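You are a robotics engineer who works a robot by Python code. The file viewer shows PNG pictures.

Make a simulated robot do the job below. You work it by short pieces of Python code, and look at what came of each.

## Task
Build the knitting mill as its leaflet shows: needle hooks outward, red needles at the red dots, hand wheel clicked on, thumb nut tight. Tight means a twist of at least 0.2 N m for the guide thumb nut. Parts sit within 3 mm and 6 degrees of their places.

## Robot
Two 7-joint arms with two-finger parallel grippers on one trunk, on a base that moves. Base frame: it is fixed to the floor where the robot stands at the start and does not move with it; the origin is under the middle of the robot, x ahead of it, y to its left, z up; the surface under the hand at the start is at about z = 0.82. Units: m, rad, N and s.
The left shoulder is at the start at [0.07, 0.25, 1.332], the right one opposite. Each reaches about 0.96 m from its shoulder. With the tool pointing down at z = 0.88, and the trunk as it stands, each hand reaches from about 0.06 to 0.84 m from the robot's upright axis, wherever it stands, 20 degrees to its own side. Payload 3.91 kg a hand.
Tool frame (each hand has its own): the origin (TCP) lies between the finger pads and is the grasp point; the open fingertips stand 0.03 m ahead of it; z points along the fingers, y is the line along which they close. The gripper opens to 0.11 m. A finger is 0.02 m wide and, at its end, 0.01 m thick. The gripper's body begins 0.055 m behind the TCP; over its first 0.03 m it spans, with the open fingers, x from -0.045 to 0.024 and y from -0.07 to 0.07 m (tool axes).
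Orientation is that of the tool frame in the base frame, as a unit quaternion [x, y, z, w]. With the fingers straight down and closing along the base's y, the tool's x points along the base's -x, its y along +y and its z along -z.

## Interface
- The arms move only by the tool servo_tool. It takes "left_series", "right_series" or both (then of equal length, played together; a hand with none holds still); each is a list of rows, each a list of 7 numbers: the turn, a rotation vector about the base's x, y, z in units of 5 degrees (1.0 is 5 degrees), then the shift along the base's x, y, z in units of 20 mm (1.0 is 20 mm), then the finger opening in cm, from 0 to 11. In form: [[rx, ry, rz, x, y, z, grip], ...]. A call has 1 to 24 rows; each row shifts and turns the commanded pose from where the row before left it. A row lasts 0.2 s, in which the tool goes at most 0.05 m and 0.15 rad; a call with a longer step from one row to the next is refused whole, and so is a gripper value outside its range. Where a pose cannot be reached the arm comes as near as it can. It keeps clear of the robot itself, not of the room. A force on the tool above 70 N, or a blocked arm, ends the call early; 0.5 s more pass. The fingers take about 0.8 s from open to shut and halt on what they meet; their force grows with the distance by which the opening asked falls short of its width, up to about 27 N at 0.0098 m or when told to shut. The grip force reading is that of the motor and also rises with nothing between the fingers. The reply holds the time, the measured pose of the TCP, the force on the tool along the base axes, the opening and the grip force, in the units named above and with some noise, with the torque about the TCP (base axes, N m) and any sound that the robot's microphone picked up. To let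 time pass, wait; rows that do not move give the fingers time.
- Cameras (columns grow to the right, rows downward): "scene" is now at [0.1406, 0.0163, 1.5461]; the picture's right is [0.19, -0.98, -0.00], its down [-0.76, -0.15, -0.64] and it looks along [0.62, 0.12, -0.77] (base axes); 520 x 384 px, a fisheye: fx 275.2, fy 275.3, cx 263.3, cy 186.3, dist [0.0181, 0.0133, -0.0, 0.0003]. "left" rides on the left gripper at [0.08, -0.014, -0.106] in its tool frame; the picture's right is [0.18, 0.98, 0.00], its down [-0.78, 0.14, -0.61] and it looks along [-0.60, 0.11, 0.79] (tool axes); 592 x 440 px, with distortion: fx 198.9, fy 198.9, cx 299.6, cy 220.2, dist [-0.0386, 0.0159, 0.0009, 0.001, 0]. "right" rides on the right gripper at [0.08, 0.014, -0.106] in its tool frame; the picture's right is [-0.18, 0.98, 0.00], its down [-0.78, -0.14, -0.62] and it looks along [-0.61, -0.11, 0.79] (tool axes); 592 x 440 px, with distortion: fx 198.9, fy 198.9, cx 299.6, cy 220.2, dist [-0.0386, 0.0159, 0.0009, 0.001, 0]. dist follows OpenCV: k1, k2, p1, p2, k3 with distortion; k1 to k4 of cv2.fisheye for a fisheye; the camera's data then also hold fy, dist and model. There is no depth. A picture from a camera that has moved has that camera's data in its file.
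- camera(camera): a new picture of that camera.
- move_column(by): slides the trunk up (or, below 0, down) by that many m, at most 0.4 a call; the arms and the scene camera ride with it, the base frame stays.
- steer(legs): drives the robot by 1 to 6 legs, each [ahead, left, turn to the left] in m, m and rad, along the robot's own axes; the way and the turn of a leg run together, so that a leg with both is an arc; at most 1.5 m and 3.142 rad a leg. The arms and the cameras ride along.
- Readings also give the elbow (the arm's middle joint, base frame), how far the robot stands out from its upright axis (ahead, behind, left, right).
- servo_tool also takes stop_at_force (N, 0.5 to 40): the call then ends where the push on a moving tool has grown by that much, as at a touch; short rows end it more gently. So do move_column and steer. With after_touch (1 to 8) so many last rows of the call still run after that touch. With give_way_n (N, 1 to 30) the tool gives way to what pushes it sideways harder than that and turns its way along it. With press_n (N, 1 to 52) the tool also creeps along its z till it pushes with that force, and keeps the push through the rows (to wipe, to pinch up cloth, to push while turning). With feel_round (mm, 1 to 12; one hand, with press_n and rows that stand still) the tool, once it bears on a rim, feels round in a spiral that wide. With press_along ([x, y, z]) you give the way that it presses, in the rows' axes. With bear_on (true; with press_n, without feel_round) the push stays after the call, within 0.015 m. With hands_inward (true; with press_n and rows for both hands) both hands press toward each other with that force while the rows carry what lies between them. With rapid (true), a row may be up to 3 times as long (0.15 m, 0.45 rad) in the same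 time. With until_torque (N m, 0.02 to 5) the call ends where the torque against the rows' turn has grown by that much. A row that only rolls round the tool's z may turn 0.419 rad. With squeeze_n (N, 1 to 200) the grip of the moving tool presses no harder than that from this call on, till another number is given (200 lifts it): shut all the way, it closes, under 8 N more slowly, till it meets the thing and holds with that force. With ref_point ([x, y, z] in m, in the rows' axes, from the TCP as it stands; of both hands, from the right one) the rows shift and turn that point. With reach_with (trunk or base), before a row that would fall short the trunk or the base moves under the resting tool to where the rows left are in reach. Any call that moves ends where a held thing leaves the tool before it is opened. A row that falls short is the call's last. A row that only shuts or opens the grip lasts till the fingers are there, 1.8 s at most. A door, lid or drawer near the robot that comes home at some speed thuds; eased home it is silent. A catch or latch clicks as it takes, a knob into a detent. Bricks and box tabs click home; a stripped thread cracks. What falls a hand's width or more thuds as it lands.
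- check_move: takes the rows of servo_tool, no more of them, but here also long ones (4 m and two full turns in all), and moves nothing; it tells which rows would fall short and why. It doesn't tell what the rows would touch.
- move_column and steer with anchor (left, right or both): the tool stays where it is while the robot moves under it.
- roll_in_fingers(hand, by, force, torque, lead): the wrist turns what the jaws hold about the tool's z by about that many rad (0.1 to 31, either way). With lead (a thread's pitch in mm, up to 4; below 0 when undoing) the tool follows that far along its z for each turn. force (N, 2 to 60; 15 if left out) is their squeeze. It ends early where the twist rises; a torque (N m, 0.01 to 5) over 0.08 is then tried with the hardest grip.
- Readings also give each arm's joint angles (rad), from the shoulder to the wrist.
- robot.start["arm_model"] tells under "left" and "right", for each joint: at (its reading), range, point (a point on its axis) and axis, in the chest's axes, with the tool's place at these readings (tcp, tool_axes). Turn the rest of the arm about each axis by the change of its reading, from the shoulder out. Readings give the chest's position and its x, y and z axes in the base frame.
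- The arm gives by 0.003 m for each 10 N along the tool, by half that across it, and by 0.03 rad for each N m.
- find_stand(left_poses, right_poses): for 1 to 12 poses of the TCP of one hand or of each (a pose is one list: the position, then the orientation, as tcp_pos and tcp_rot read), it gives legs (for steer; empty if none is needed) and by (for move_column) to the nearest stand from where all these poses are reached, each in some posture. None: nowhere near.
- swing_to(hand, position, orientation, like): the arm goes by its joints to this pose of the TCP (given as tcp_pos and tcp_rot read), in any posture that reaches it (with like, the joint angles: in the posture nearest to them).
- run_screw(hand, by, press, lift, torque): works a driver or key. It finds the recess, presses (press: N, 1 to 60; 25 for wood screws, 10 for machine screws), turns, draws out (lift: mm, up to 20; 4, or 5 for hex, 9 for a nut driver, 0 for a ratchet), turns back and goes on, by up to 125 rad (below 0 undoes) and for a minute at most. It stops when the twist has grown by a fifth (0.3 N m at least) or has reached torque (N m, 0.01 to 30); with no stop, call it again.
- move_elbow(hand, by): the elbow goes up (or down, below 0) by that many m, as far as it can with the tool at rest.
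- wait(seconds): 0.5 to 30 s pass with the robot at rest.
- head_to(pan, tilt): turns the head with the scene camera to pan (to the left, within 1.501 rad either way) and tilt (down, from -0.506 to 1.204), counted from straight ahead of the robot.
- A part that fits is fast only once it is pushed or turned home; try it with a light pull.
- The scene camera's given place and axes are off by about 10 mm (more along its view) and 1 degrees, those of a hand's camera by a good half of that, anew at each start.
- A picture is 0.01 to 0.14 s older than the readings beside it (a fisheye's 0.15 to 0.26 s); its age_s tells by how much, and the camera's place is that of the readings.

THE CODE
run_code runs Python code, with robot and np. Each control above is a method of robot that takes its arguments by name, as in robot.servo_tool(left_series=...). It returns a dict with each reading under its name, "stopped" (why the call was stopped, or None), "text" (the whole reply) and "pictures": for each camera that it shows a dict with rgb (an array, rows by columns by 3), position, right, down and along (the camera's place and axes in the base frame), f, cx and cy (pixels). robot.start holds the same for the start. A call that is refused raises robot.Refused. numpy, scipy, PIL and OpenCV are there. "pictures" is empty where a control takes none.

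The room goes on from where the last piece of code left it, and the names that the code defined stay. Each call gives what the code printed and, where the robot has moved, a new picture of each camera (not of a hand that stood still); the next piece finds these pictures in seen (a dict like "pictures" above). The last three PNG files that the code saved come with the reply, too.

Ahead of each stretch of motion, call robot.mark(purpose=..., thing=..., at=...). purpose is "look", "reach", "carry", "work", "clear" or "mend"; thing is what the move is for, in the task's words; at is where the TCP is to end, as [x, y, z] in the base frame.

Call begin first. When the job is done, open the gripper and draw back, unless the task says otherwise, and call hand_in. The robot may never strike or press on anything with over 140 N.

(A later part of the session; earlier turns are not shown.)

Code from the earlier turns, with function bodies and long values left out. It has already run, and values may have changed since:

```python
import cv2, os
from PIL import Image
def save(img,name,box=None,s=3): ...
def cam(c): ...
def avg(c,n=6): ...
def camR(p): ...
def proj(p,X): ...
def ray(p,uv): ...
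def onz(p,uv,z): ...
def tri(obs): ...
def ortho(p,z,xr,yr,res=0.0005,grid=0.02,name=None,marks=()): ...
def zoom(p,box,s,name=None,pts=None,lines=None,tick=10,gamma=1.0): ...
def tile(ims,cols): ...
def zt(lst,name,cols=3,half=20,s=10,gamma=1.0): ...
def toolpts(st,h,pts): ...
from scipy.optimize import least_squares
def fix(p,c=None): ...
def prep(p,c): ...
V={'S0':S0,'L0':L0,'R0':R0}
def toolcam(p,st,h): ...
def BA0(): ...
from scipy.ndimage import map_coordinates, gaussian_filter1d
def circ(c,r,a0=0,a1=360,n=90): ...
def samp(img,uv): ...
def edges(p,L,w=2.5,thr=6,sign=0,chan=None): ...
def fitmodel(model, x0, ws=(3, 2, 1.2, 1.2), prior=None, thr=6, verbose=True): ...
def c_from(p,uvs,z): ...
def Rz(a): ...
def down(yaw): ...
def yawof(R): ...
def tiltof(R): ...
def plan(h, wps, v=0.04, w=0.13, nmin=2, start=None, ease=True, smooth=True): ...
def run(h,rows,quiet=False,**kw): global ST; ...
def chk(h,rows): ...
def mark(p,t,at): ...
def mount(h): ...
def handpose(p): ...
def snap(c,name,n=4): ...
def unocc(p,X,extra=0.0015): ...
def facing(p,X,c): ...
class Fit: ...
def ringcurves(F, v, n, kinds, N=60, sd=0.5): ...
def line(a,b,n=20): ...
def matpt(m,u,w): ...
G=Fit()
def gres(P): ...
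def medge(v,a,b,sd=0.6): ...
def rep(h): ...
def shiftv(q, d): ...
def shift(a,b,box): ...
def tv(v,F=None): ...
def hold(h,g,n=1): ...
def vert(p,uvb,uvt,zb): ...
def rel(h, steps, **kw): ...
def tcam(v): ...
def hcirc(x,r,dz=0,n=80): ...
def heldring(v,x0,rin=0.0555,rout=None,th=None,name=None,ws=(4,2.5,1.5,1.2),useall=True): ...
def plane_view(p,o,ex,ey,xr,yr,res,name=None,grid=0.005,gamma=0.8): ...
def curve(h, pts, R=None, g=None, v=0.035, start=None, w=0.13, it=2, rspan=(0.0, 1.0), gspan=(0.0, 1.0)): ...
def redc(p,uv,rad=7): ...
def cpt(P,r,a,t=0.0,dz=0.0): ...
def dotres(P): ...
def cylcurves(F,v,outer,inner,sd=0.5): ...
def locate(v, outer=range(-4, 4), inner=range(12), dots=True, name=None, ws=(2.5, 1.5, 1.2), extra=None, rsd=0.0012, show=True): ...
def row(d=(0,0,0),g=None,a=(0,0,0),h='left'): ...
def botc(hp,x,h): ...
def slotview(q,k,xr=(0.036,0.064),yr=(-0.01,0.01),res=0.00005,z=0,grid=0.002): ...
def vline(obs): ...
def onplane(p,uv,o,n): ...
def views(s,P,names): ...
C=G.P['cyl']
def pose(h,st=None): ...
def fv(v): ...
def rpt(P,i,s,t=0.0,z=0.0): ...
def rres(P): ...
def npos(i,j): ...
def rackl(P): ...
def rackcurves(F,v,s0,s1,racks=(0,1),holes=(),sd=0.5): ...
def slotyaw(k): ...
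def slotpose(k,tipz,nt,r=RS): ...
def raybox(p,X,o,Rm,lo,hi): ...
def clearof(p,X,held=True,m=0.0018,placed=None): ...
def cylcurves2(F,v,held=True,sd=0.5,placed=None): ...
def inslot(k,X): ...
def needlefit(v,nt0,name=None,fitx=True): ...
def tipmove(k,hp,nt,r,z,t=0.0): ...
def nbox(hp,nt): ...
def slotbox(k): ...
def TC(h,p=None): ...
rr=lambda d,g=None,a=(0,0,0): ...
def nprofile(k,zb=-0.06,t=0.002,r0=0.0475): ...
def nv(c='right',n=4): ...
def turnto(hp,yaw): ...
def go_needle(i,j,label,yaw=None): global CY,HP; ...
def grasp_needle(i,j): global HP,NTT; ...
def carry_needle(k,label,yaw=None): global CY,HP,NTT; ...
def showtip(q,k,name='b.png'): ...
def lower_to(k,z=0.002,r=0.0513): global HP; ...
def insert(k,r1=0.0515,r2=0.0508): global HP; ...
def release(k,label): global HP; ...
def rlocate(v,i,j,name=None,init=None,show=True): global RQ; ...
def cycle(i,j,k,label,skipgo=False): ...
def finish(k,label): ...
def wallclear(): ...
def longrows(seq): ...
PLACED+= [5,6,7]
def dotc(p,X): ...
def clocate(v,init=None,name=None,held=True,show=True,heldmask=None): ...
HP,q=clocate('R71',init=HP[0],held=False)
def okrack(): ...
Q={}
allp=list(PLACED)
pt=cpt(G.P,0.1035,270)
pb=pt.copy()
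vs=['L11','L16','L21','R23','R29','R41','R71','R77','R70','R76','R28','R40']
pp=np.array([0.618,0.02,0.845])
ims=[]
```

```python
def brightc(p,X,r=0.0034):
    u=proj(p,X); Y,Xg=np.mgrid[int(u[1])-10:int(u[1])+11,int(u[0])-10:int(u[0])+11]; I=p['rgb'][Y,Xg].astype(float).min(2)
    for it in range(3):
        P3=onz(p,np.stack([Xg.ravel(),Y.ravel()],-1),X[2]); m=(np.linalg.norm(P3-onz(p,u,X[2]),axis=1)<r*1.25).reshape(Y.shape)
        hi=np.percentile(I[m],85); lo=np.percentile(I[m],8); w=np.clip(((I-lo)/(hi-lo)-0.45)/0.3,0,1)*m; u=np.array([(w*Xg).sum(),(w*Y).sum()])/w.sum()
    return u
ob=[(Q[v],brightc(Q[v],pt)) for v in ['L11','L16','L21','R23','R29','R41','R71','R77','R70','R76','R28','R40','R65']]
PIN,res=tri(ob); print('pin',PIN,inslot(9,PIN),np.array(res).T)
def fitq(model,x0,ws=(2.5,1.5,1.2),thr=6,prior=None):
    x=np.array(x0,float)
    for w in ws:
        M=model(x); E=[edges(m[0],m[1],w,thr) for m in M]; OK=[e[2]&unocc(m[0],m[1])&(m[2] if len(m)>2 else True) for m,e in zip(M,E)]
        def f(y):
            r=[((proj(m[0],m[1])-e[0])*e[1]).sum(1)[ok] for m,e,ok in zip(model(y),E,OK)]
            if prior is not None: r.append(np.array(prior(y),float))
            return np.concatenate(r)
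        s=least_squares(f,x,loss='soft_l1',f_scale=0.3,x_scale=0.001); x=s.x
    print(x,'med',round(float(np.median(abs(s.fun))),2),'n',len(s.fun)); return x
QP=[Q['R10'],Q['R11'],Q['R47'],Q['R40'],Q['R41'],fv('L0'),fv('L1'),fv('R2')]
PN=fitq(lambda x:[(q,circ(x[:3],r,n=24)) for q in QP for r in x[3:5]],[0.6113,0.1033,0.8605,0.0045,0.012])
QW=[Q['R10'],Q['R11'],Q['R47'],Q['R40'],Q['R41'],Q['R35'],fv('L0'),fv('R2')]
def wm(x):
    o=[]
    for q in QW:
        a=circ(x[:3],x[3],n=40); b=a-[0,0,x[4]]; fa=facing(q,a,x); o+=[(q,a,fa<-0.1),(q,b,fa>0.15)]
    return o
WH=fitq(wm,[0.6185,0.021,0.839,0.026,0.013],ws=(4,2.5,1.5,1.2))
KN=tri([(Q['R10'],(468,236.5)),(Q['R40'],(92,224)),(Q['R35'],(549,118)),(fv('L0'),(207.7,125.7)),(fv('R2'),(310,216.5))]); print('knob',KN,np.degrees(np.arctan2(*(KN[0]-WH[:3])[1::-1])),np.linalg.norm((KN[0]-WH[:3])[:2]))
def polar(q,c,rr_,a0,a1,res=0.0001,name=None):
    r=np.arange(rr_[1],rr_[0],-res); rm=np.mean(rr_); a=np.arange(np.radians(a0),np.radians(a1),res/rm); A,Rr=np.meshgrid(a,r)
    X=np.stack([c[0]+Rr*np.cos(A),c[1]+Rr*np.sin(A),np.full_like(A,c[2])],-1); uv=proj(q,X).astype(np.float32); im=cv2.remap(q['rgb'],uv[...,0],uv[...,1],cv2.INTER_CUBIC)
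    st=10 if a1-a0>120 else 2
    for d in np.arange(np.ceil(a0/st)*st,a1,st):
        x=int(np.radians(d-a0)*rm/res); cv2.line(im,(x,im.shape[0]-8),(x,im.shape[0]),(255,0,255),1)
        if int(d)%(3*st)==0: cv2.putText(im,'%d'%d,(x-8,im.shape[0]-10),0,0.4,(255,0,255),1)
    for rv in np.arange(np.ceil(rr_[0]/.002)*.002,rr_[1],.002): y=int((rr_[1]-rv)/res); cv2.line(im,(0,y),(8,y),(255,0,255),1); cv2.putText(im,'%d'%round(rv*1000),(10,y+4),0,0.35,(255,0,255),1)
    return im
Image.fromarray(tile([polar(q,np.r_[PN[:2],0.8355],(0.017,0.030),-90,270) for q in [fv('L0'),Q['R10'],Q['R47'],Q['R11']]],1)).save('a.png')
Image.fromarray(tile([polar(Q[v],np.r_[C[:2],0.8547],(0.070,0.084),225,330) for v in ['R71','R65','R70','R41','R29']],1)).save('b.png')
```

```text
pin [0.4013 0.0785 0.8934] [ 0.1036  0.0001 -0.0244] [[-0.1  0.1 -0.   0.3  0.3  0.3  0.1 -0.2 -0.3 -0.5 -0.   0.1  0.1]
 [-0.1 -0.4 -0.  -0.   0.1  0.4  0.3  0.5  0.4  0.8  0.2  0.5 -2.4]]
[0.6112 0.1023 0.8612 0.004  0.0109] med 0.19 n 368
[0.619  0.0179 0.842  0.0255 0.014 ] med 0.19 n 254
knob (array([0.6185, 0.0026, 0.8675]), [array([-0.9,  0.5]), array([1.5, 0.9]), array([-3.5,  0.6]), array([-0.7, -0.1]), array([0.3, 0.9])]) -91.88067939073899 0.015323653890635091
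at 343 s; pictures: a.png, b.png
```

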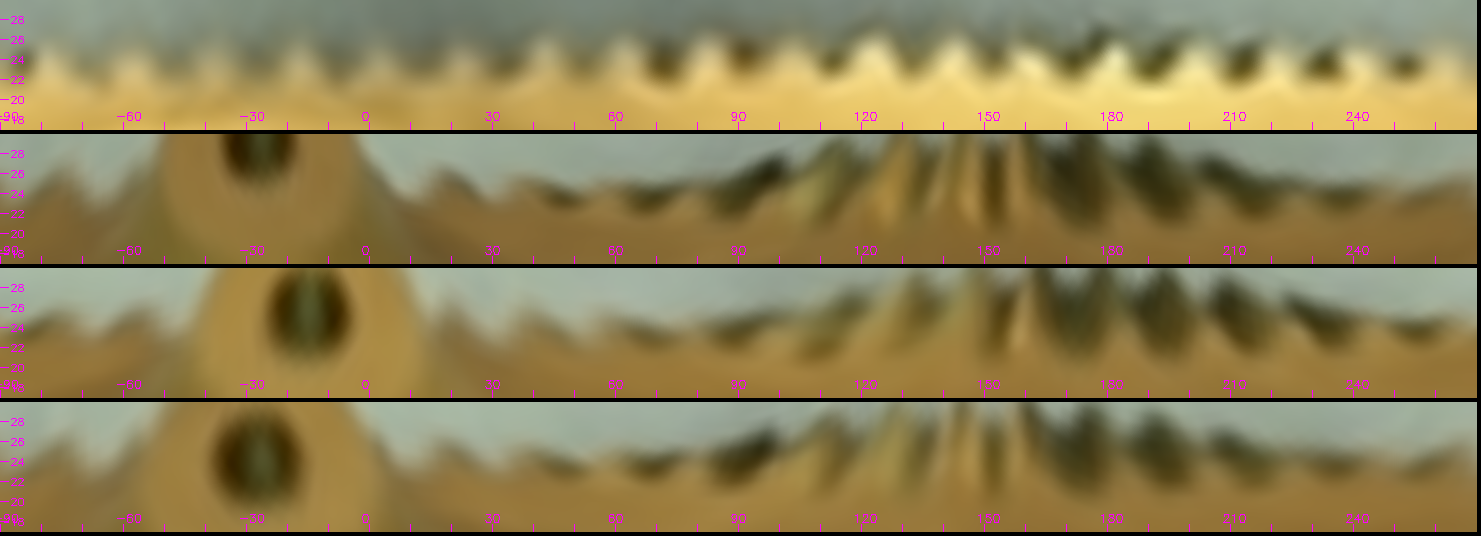

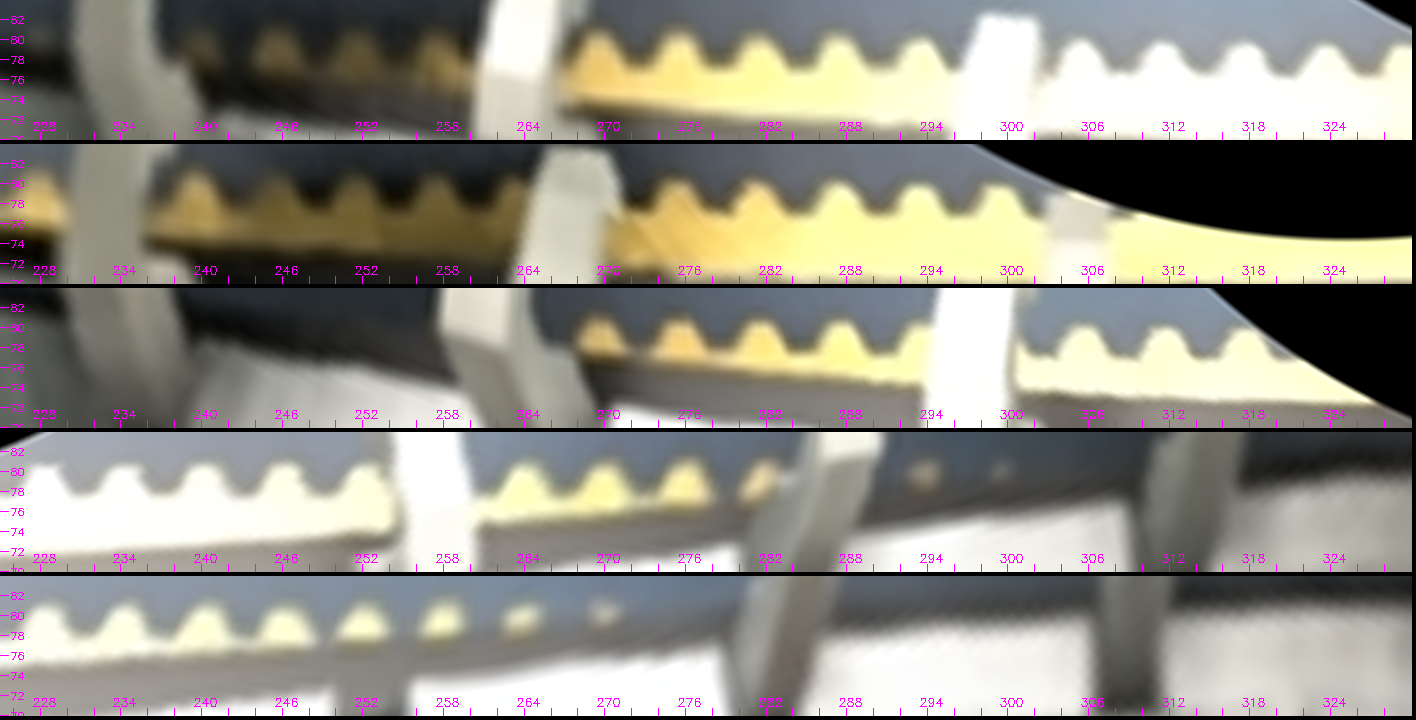

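```python
C=G.P['cyl']; print(C,G.P['cy2'])
mark('reach','pinion',(PN[0],PN[1],0.876))
rows=curve('right',[(HP[0][0]+0.02,HP[0][1],1.03),(PN[0]-0.02,PN[1],1.02),(PN[0],PN[1],0.97),(PN[0],PN[1],0.907)],turnto(HP,-8),3.8,v=0.035,w=0.14,start=HP,rspan=(0,0.62),gspan=(0.2,0.8)); print(len(rows)); chk('right',rows[:24])
run('right',rows); CY=-8
v=nv(); T=tcam(v); print(v)
def tfit(v,model,x0,**k):
    T=tcam(v); return fitq(lambda x:[(T,)+tuple(m) for m in model(x,T)],x0,**k)
zoom(T,(230,100,370,230),8,'a.png',lines=[circ((0,0,0.046),0.011),circ((0,0,0.046),0.0045)]);
```

```text
[0.3909 0.1816 0.9179 0.0385 0.0546 0.0724] [0.1005 0.042  0.0369]
23
every row is in reach
right p [0.6096 0.1028 0.9053] yaw -7.89 tilt [0.02 0.07] F [0.1, -0.3, -0.5] M [0.02, 0.01, -0.04] open 0.038 gf 0.1 stop None t 347.5
   > right joints allow a turn about the tool's z of: [5.061, -0.873]
R78
at 348 s; pictures: scene, right, a.png
```

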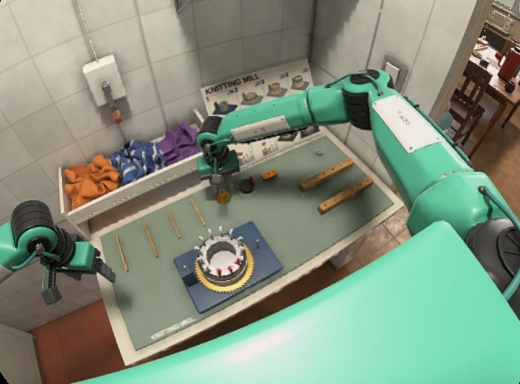

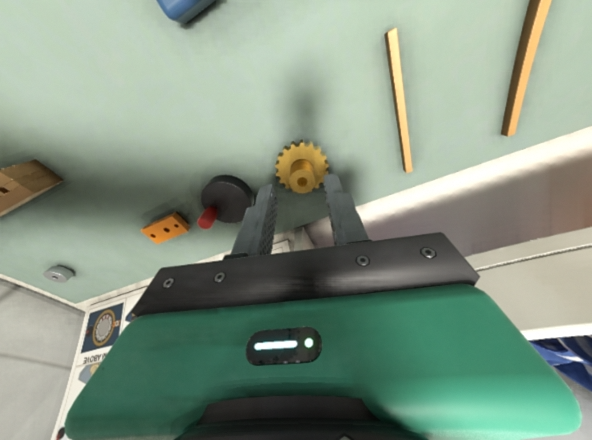

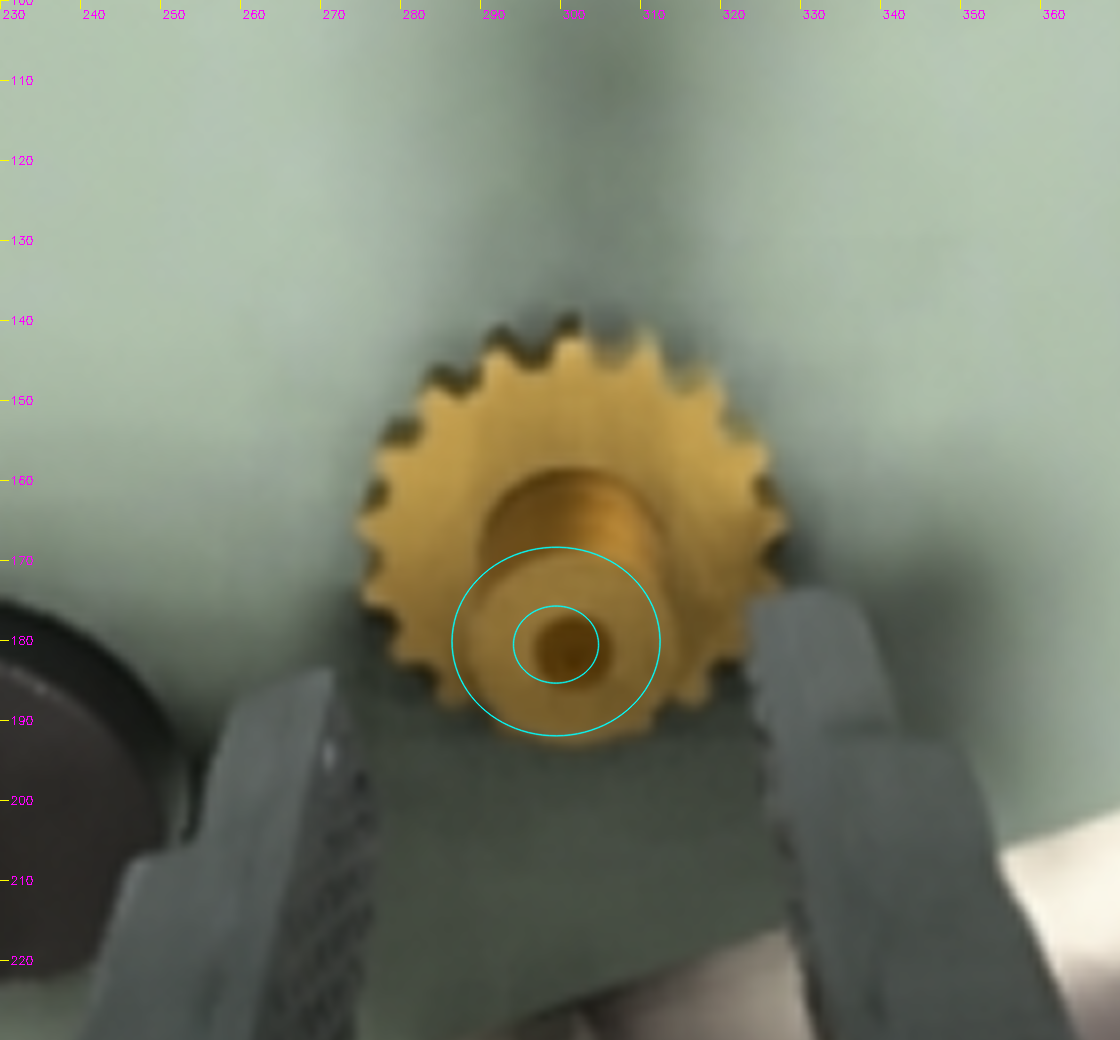

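```python
def pinfit(v,x0,zsd=0.001,name=None,arcs=((-180,180),(-80,80))):
    T=tcam(v)
    def model(x,T):
        return [(circ(x[:3],x[3],n=24),),(circ(x[:3],0.011,*arcs[0],n=30),),(circ(x[:3]+np.array([0,0,x[4]]),0.011,*arcs[1],n=16),)]
    x=tfit(v,model,x0,thr=3,prior=lambda y:[(y[2]-x0[2])/zsd*0.3,(y[4]-x0[4])/0.0007*0.3])
    c=x[:3]+[0,0,x[4]]; a=np.radians(np.arange(-100,100,0.5)); 
    I=np.mean([samp(T['rgb'],proj(T,np.stack([c[0]+r*np.cos(a),c[1]+r*np.sin(a),np.full_like(a,c[2])],-1))) for r in(0.0235,0.0242)],0); s=I[:,0]-I[:,2]
    s=s-gaussian_filter1d(s,30); z=(s*np.hanning(len(s))*np.exp(18j*a)).sum(); ph=np.degrees(np.angle(z))/18
    print('tooth phase in tool frame',round(ph,2))
    if name: zoom(T,(245,120,355,225),9,name,lines=[m[0] for m in model(x,T)]+[np.array([c+[r*np.cos(t),r*np.sin(t),0] for r in(0.021,0.0258)]) for t in np.radians(ph+20*np.arange(18))])
    return x,ph
x,ph=pinfit('R78',[-0.001,0.0017,0.046,0.0042,0.025],name='a.png')
p,R=pose('right'); tgt=p+R@(x[:3]-[0,-0.0003,0.0155]); print(tgt-p)
run('right',curve('right',[(tgt[0],tgt[1],p[2]-0.012),tgt],None,3.0,v=0.014,start=(p,R))+[rr((0,0,0),0)],squeeze_n=200)
mark('carry','pinion',(PIN[0],PIN[1],0.896))
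run('right',[rr((0,0,0.005)),rr((0,0,0.012)),rr((0,0,0.008))])
v=nv(); PX,ph=pinfit(v,[0,-0.0003,0.0155,x[3],x[4]],name='b.png',arcs=((-50,50),(-50,50)))
```

```text
[-0.0005  0.0018  0.0446  0.0042  0.0243] med 0.1 n 67
tooth phase in tool frame -9.97
[ 0.0008  0.0021 -0.0291]
right p [0.6095 0.1042 0.8762] yaw -7.87 tilt [-0.05  0.27] F [-0.4, 1.5, 1.1] M [0.02, 0.02, 0.0] open 0.0206 gf 26.9 stop None t 349.2
   > right joints allow a turn about the tool's z of: [5.061, -0.873]
right p [0.6096 0.103  0.9025] yaw -7.84 tilt [-0.04  0.22] F [-1.0, -0.1, -3.1] M [0.0, -0.02, 0.0] open 0.0206 gf 27.0 stop None t 350.2
   > right joints allow a turn about the tool's z of: [5.061, -0.873]
[-0.0005 -0.0003  0.0154  0.0041  0.0238] med 0.2 n 65
tooth phase in tool frame 7.8
at 350 s; pictures: scene, right, a.png, b.png
```

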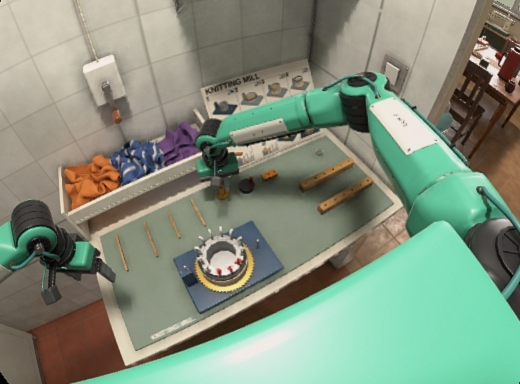

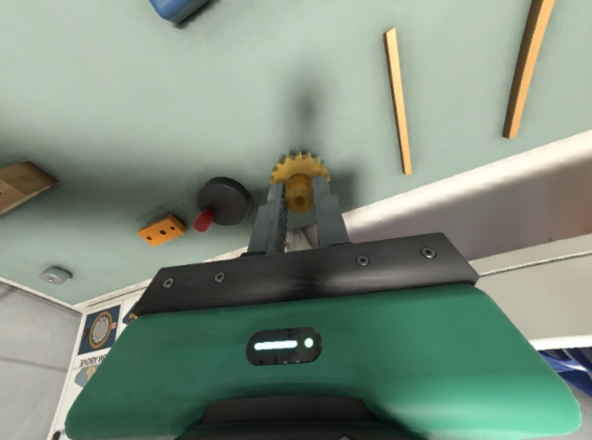

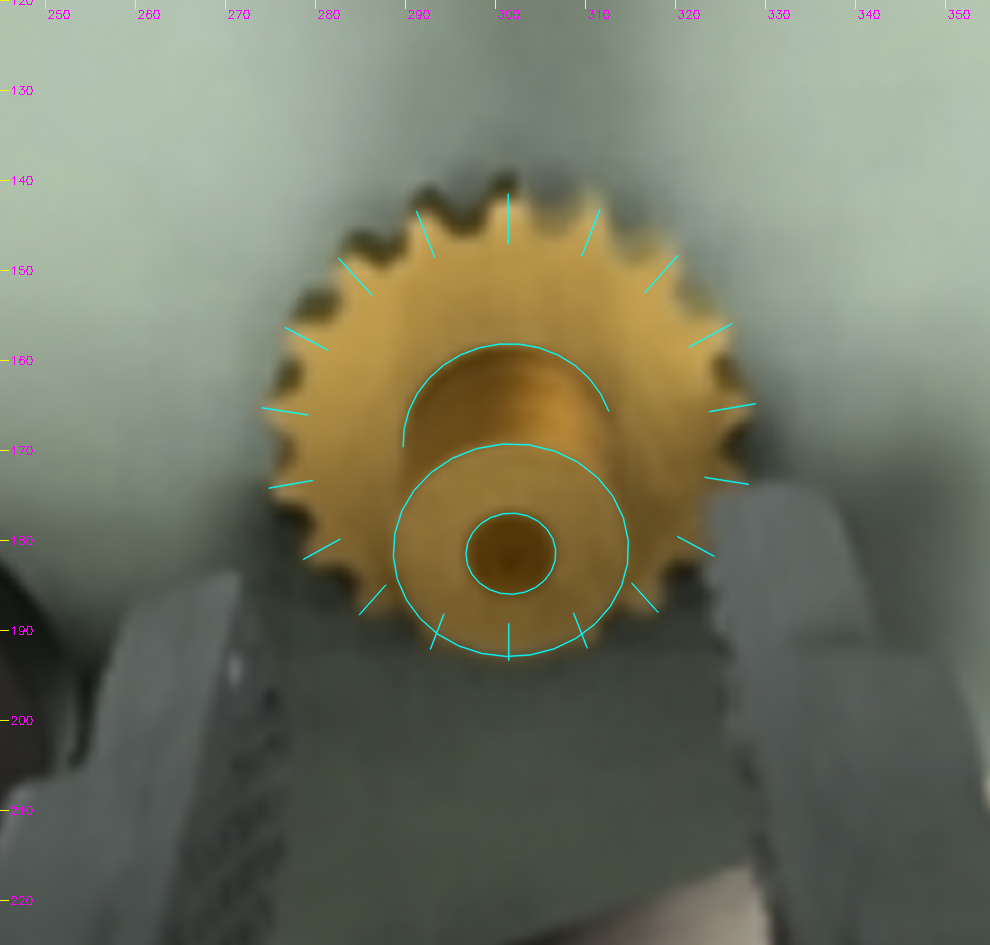

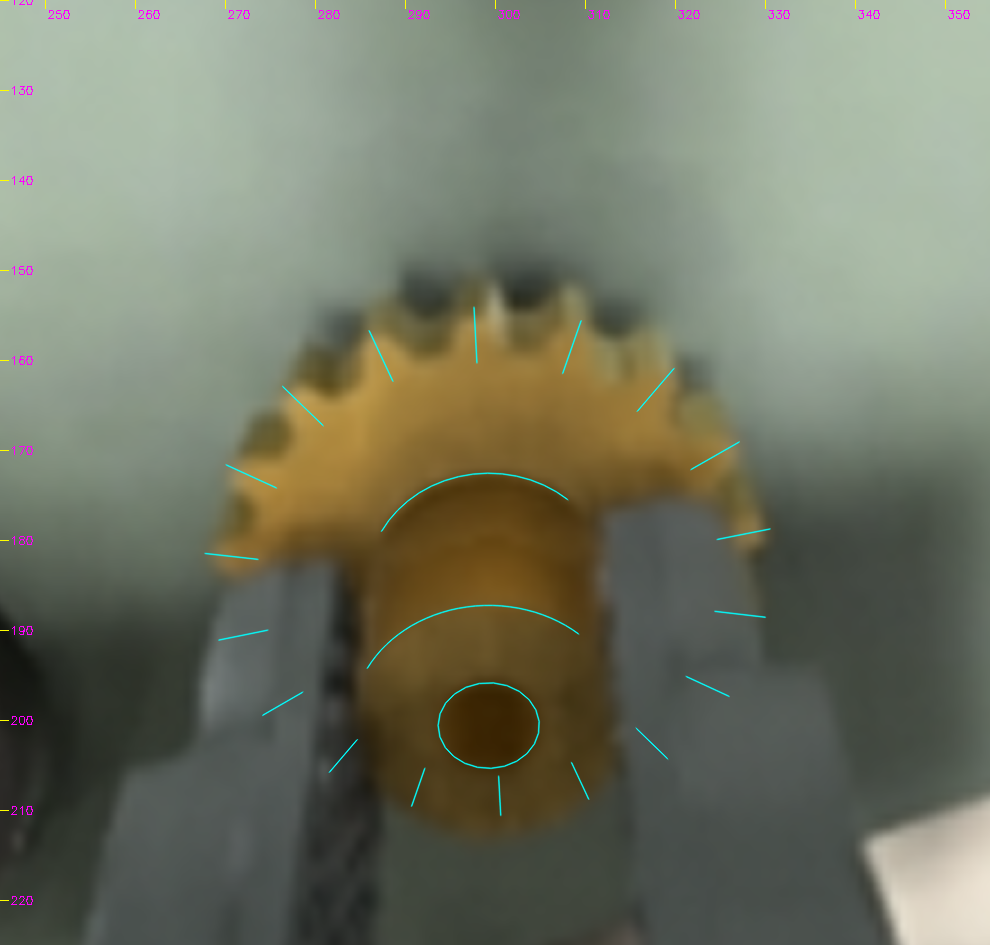

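```python
PB=np.array([PX[0],PX[1],0.0505]); YP=-87.8
HP=pose('right'); R=down(YP); p=PIN+[0,0,0.008]-R@PB
rows=curve('right',[(HP[0][0]-0.03,HP[0][1]-0.005,0.975),(p[0],p[1],0.975),p],turnto(HP,YP),v=0.035,w=0.14,start=HP,rspan=(0.25,0.92)); print(len(rows))
run('right',rows); CY=YP
def pmask(p,X):
    t,R=handpose(p); return ~raybox(p,X,t,R,(-0.028,-0.028,0.035),(0.028,0.028,0.053))
v=nv(); HP,q=clocate(v,init=pose('right')[0]+[0.002,0,0],held=False,heldmask=pmask,name='a.png')
print('bore - pin',HP[0]+HP[1]@PB-PIN)
vl=nv('left',6)
zoom(q,(240,60,360,220),7,'b.png',lines=[circ(PIN,0.004)]);
```

```text
15
right p [0.4006 0.0796 0.951 ] yaw -87.66 tilt [-0.09 -0.02] F [0.1, -0.4, -1.8] M [0.02, 0.01, -0.03] open 0.0206 gf 26.7 stop None t 353.8
   > right joints allow a turn about the tool's z of: [3.316, -2.967]
R80 hand [0.4033 0.0803 0.9513] yaw -87.81 [-0.09 -0.01] d [ 2.6  0.7  0.2 -0.1  0.  -2.6] +- [0.4  0.15 0.33] b [-0.08] med 0.25 60 dots 2
bore - pin [0.0017 0.0013 0.0073]
at 354 s; pictures: scene, right, a.png, b.png
```

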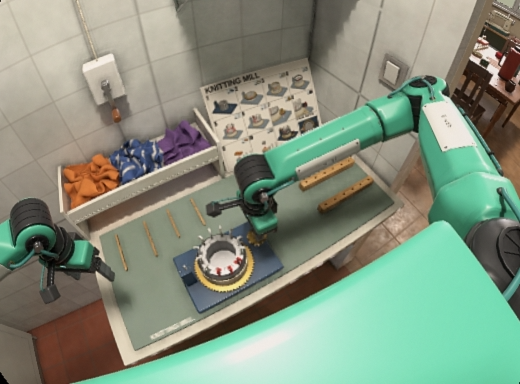

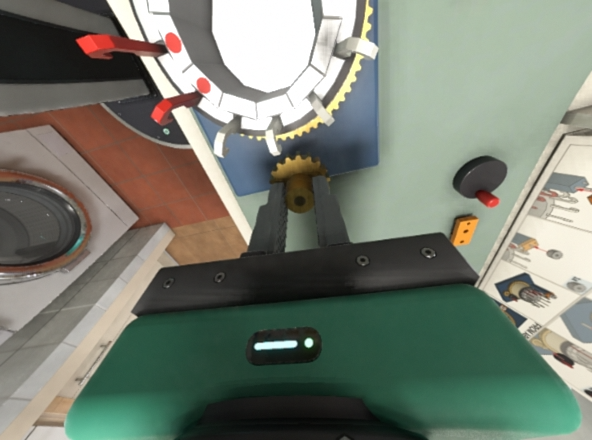

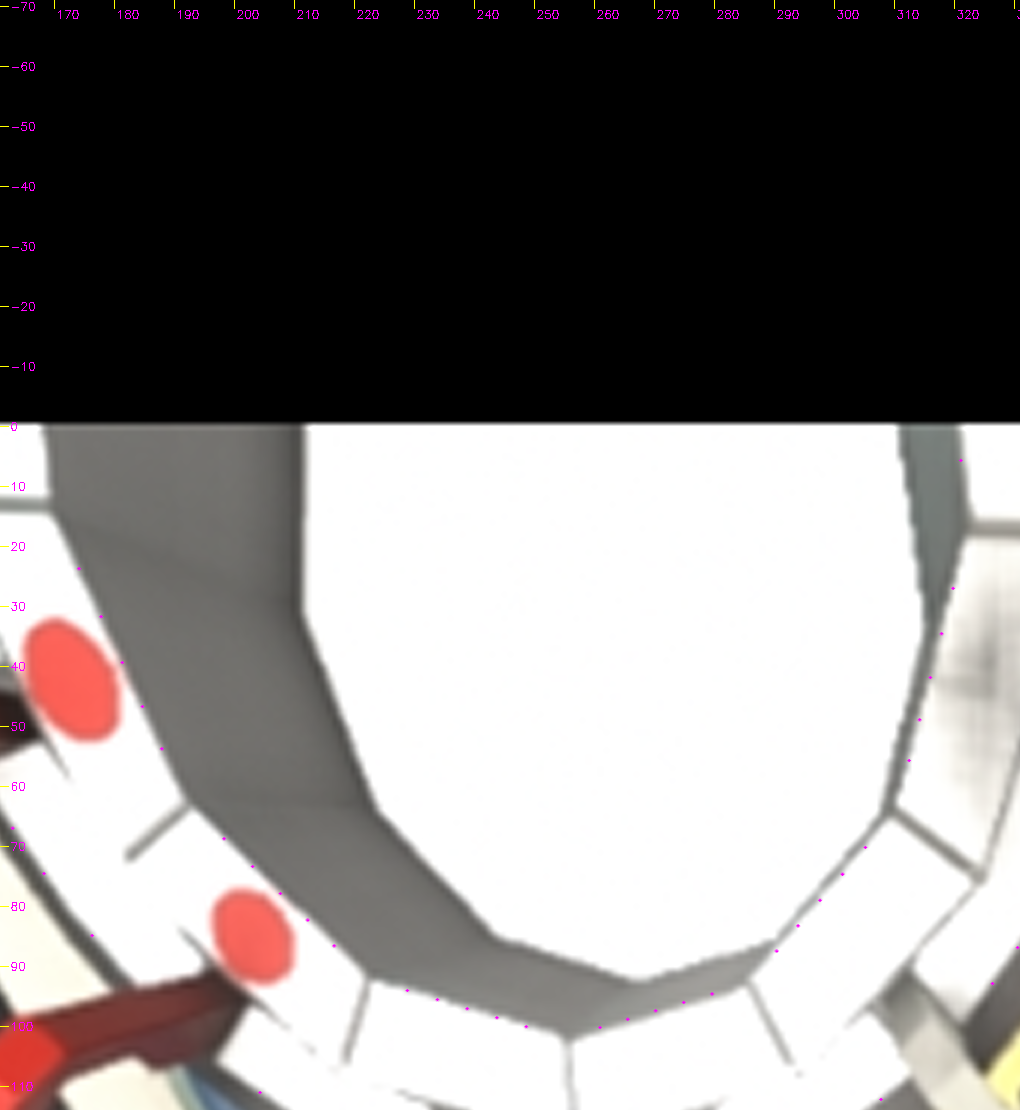

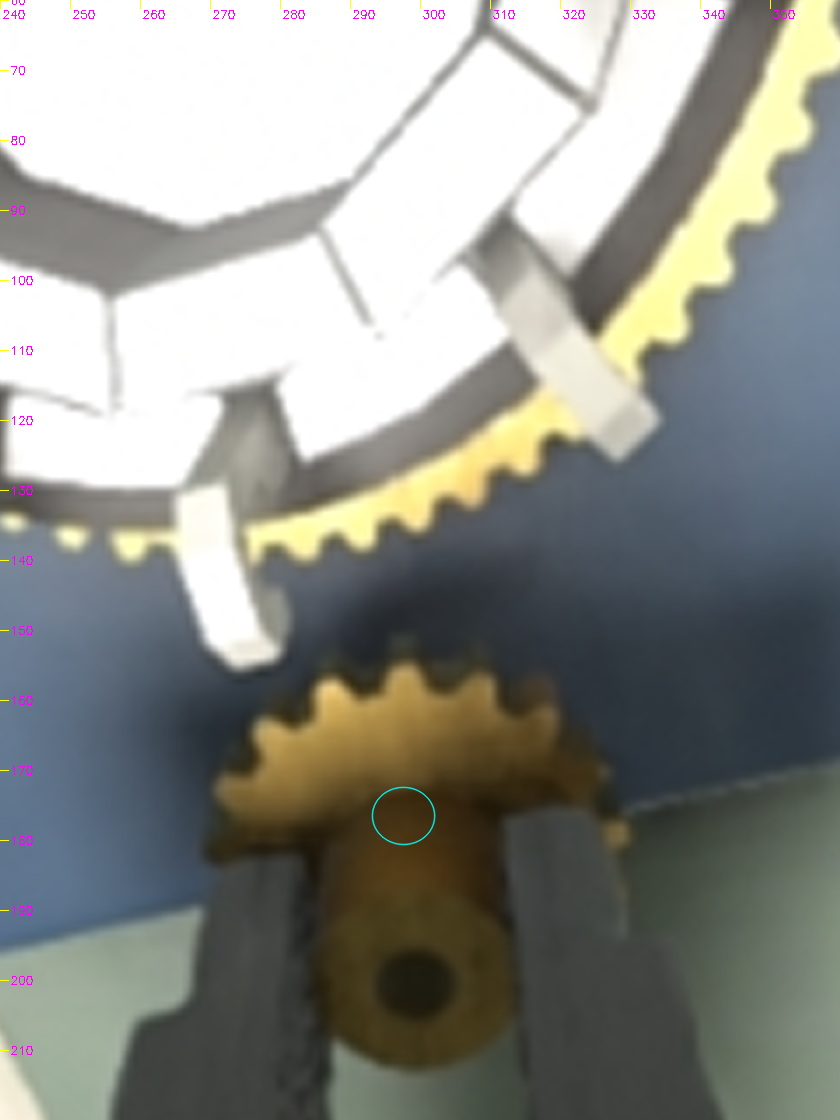

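```python
e=HP[0]+HP[1]@PB-PIN; z0=pose('right')[0][2]
rows=[rr((-e[0],-e[1],-0.003)),rr((0,0,-0.002)),rr((0,0,-0.002)),rr((0,0,-0.002)),rr((0,0,-0.003))]+[rr((0,0,-0.005))]*6+[rr((0,0,-0.003))]*3+[rr((0,0,-0.002))]*4
run('right',rows,stop_at_force=4)
v=nv(); ini=HP[0]-[e[0],e[1],z0-pose('right')[0][2]]; print(ini,'bottom z',ini[2]-0.0505)
q=shiftv(fv(v),np.r_[ini-handpose(fv(v))[0],0,0,0])
zoom(q,(220,60,380,220),6,'b.png',lines=[circ(PIN,0.004)],gamma=0.8);
```

```text
right p [0.3999 0.0778 0.8978] yaw -87.62 tilt [-0.16 -0.01] F [-0.4, -0.6, -0.5] M [-0.01, 0.01, 0.0] open 0.0206 gf 27.1 stop stopped in row 18 (right hand): the force on the tool changed by as much as was asked; the commanded pose now lies on the row's line, as far along as the tool got t 357.9
   > right joints allow a turn about the tool's z of: [4.014, -2.967]
   > stopped in row 18 (right hand): the force on the tool changed by as much as was asked; the commanded pose now lies on the row's line, as far along as the tool got
[0.4016 0.0791 0.8981] bottom z 0.8475680628776254
at 358 s; pictures: scene, right, b.png
```

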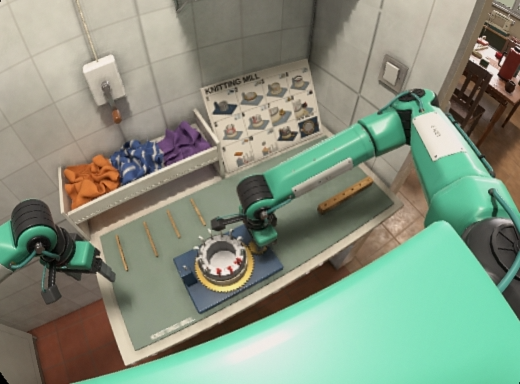

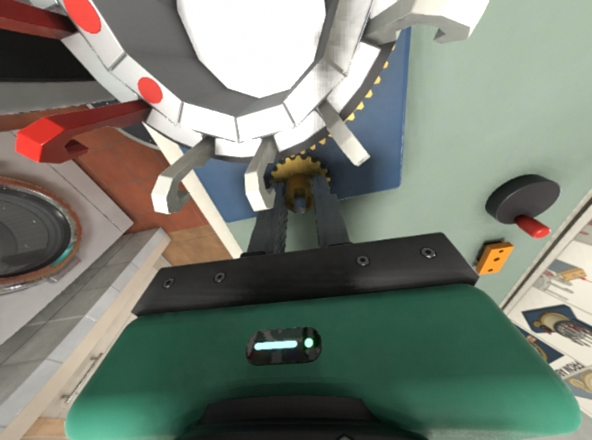

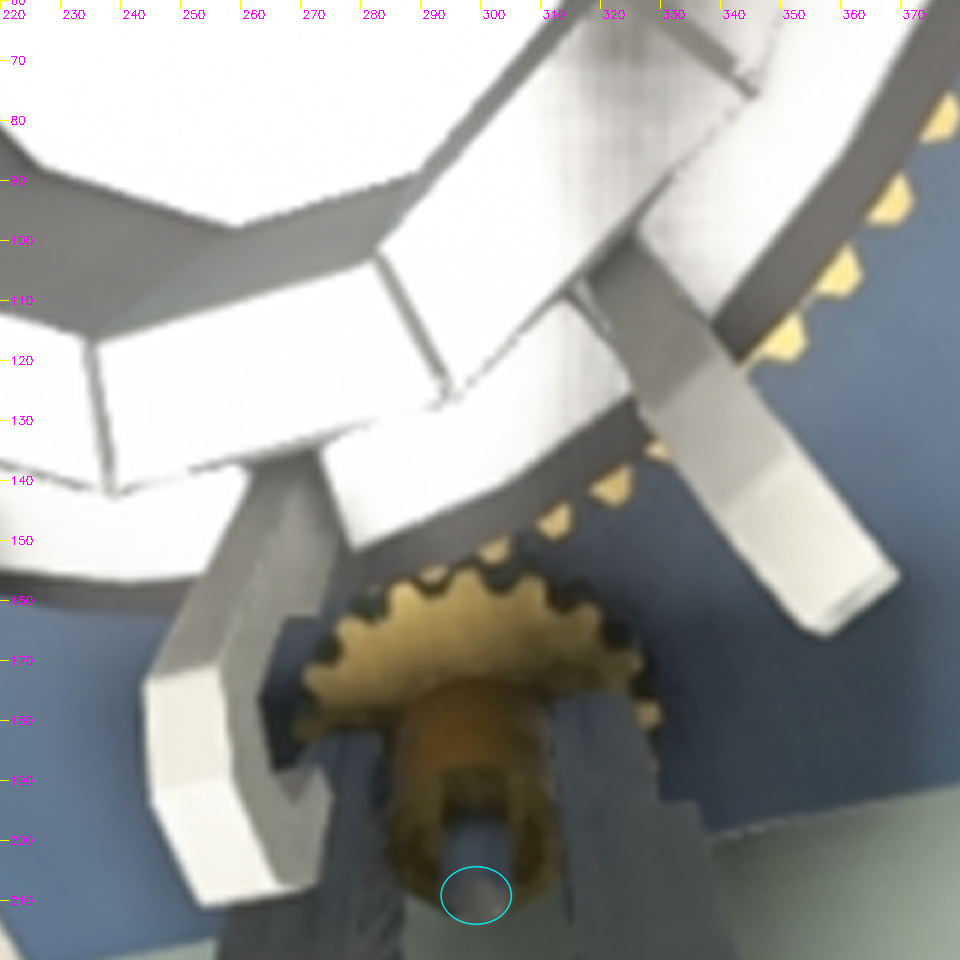

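```python
mark('clear','pinion',ini+[0,0,0.06])
run('right',[rr((0,0,0),3.2),rr((0,0,0.008),3.2),rr((0,0,0.02),3.2),rr((0,0,0.026),3.2)])
v=nv(n=6); HP,q=clocate(v,init=ini+[0,0,0.054],held=False); Q[v]=q; print(v)
c=PIN.copy(); zoom(q,(240,100,360,220),8,'b.png',lines=[circ(PIN,0.004),circ((c[0],c[1],0.8805),0.011),circ((c[0],c[1],0.8555),0.0258)],gamma=0.8)
T=tcam(v)
for xx in(0.024,0.035): print([onplane(T,u,(xx,0,0),(1,0,0)) for u in[(479,277),(475,287),(580,415),(133,312),(66,425)]])
print(tri([(fv('L0'),(225.7,200.3)),(fv('S0'),(282,164.3))]))
q=fv('L0'); print('panel foot',onz(q,(248,160.3),0.825),onz(q,(252.5,160.5),0.825),'leaflet foot',onz(q,(241,165),0.83))
```

```text
right p [0.3999 0.079  0.9525] yaw -87.60 tilt [0.07 0.03] F [0.5, 0.0, 0.9] M [0.02, -0.01, 0.0] open 0.0317 gf 0.0 stop None t 359.6
   > right joints allow a turn about the tool's z of: [3.316, -2.967]
R83 hand [0.4017 0.0791 0.9519] yaw -87.72 [0.07 0.03] d [ 1.7  0.1 -0.6 -0.1 -0.  -2.1] +- [0.43 0.15 0.35] b [-0.1] med 0.20 59 dots 2
R83
[array([ 0.024 ,  0.0533, -0.0751]), array([ 0.024 ,  0.0505, -0.0778]), array([ 0.024 ,  0.0502, -0.1005]), array([ 0.024 , -0.0516, -0.075 ]), array([ 0.024 , -0.0484, -0.1001])]
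[array([ 0.035 ,  0.045 , -0.0818]), array([ 0.035 ,  0.0428, -0.0839]), array([ 0.035 ,  0.0425, -0.1018]), array([ 0.035 , -0.0378, -0.0817]), array([ 0.035 , -0.0353, -0.1015])]
(array([0.6918, 0.067 , 0.9854]), [array([ 0.1, -0.1]), array([ 0., -0.])])
panel foot [0.6894 0.0685 0.825 ] [0.6882 0.0783 0.825 ] leaflet foot [0.7007 0.0545 0.83  ]
at 360 s; pictures: scene, right, b.png
```

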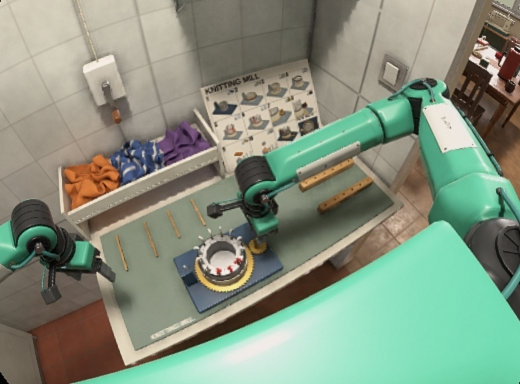

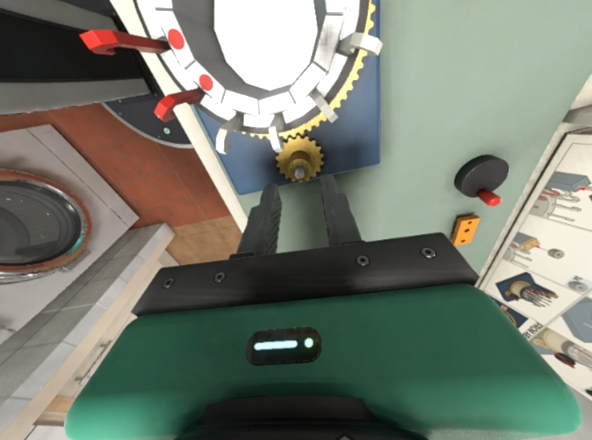

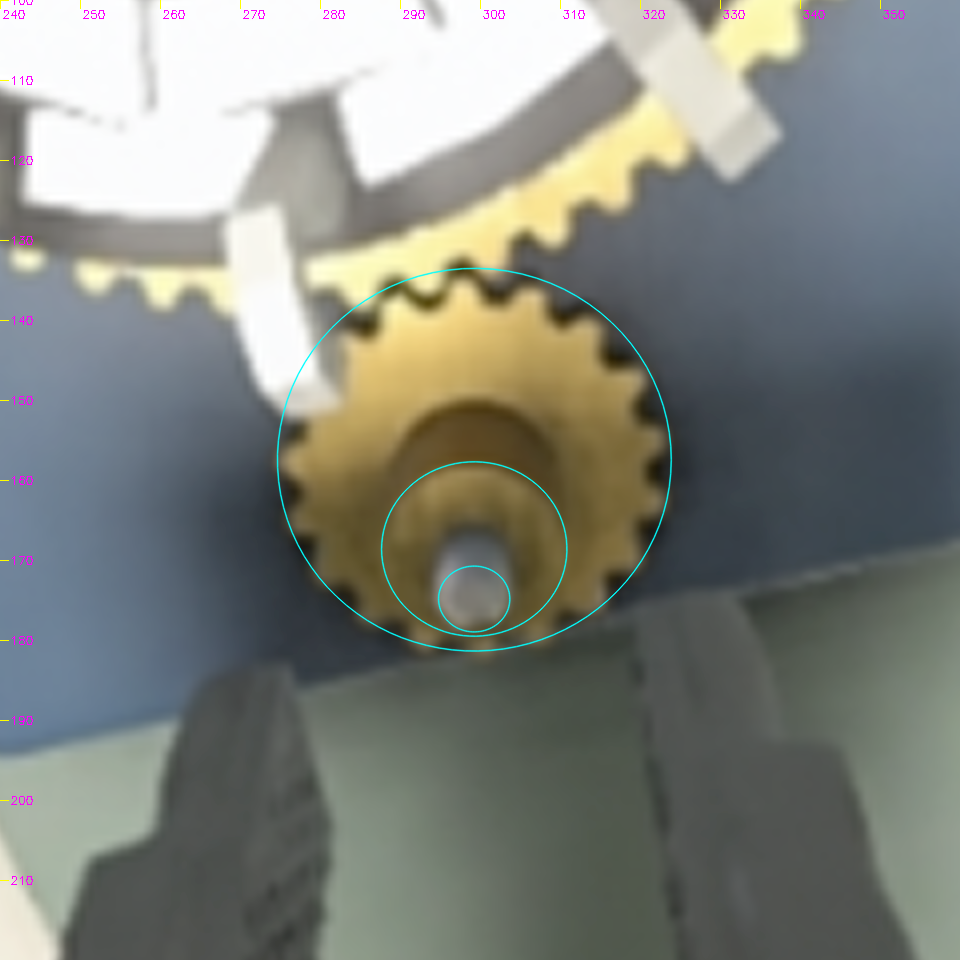

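```python
s=nv('scene',4); r_=nv('right',4); l_=nv('left',4); print(s,r_,l_)
for n,v in (('a.png',s),('b.png',r_),('c.png',l_)):
    im=V[v]['rgb']; Image.fromarray(cv2.resize(im,None,fx=2,fy=2,interpolation=cv2.INTER_CUBIC)).save(n)
```

```text
LL84 R85 LL86
at 360 s; pictures: a.png, b.png, c.png
```

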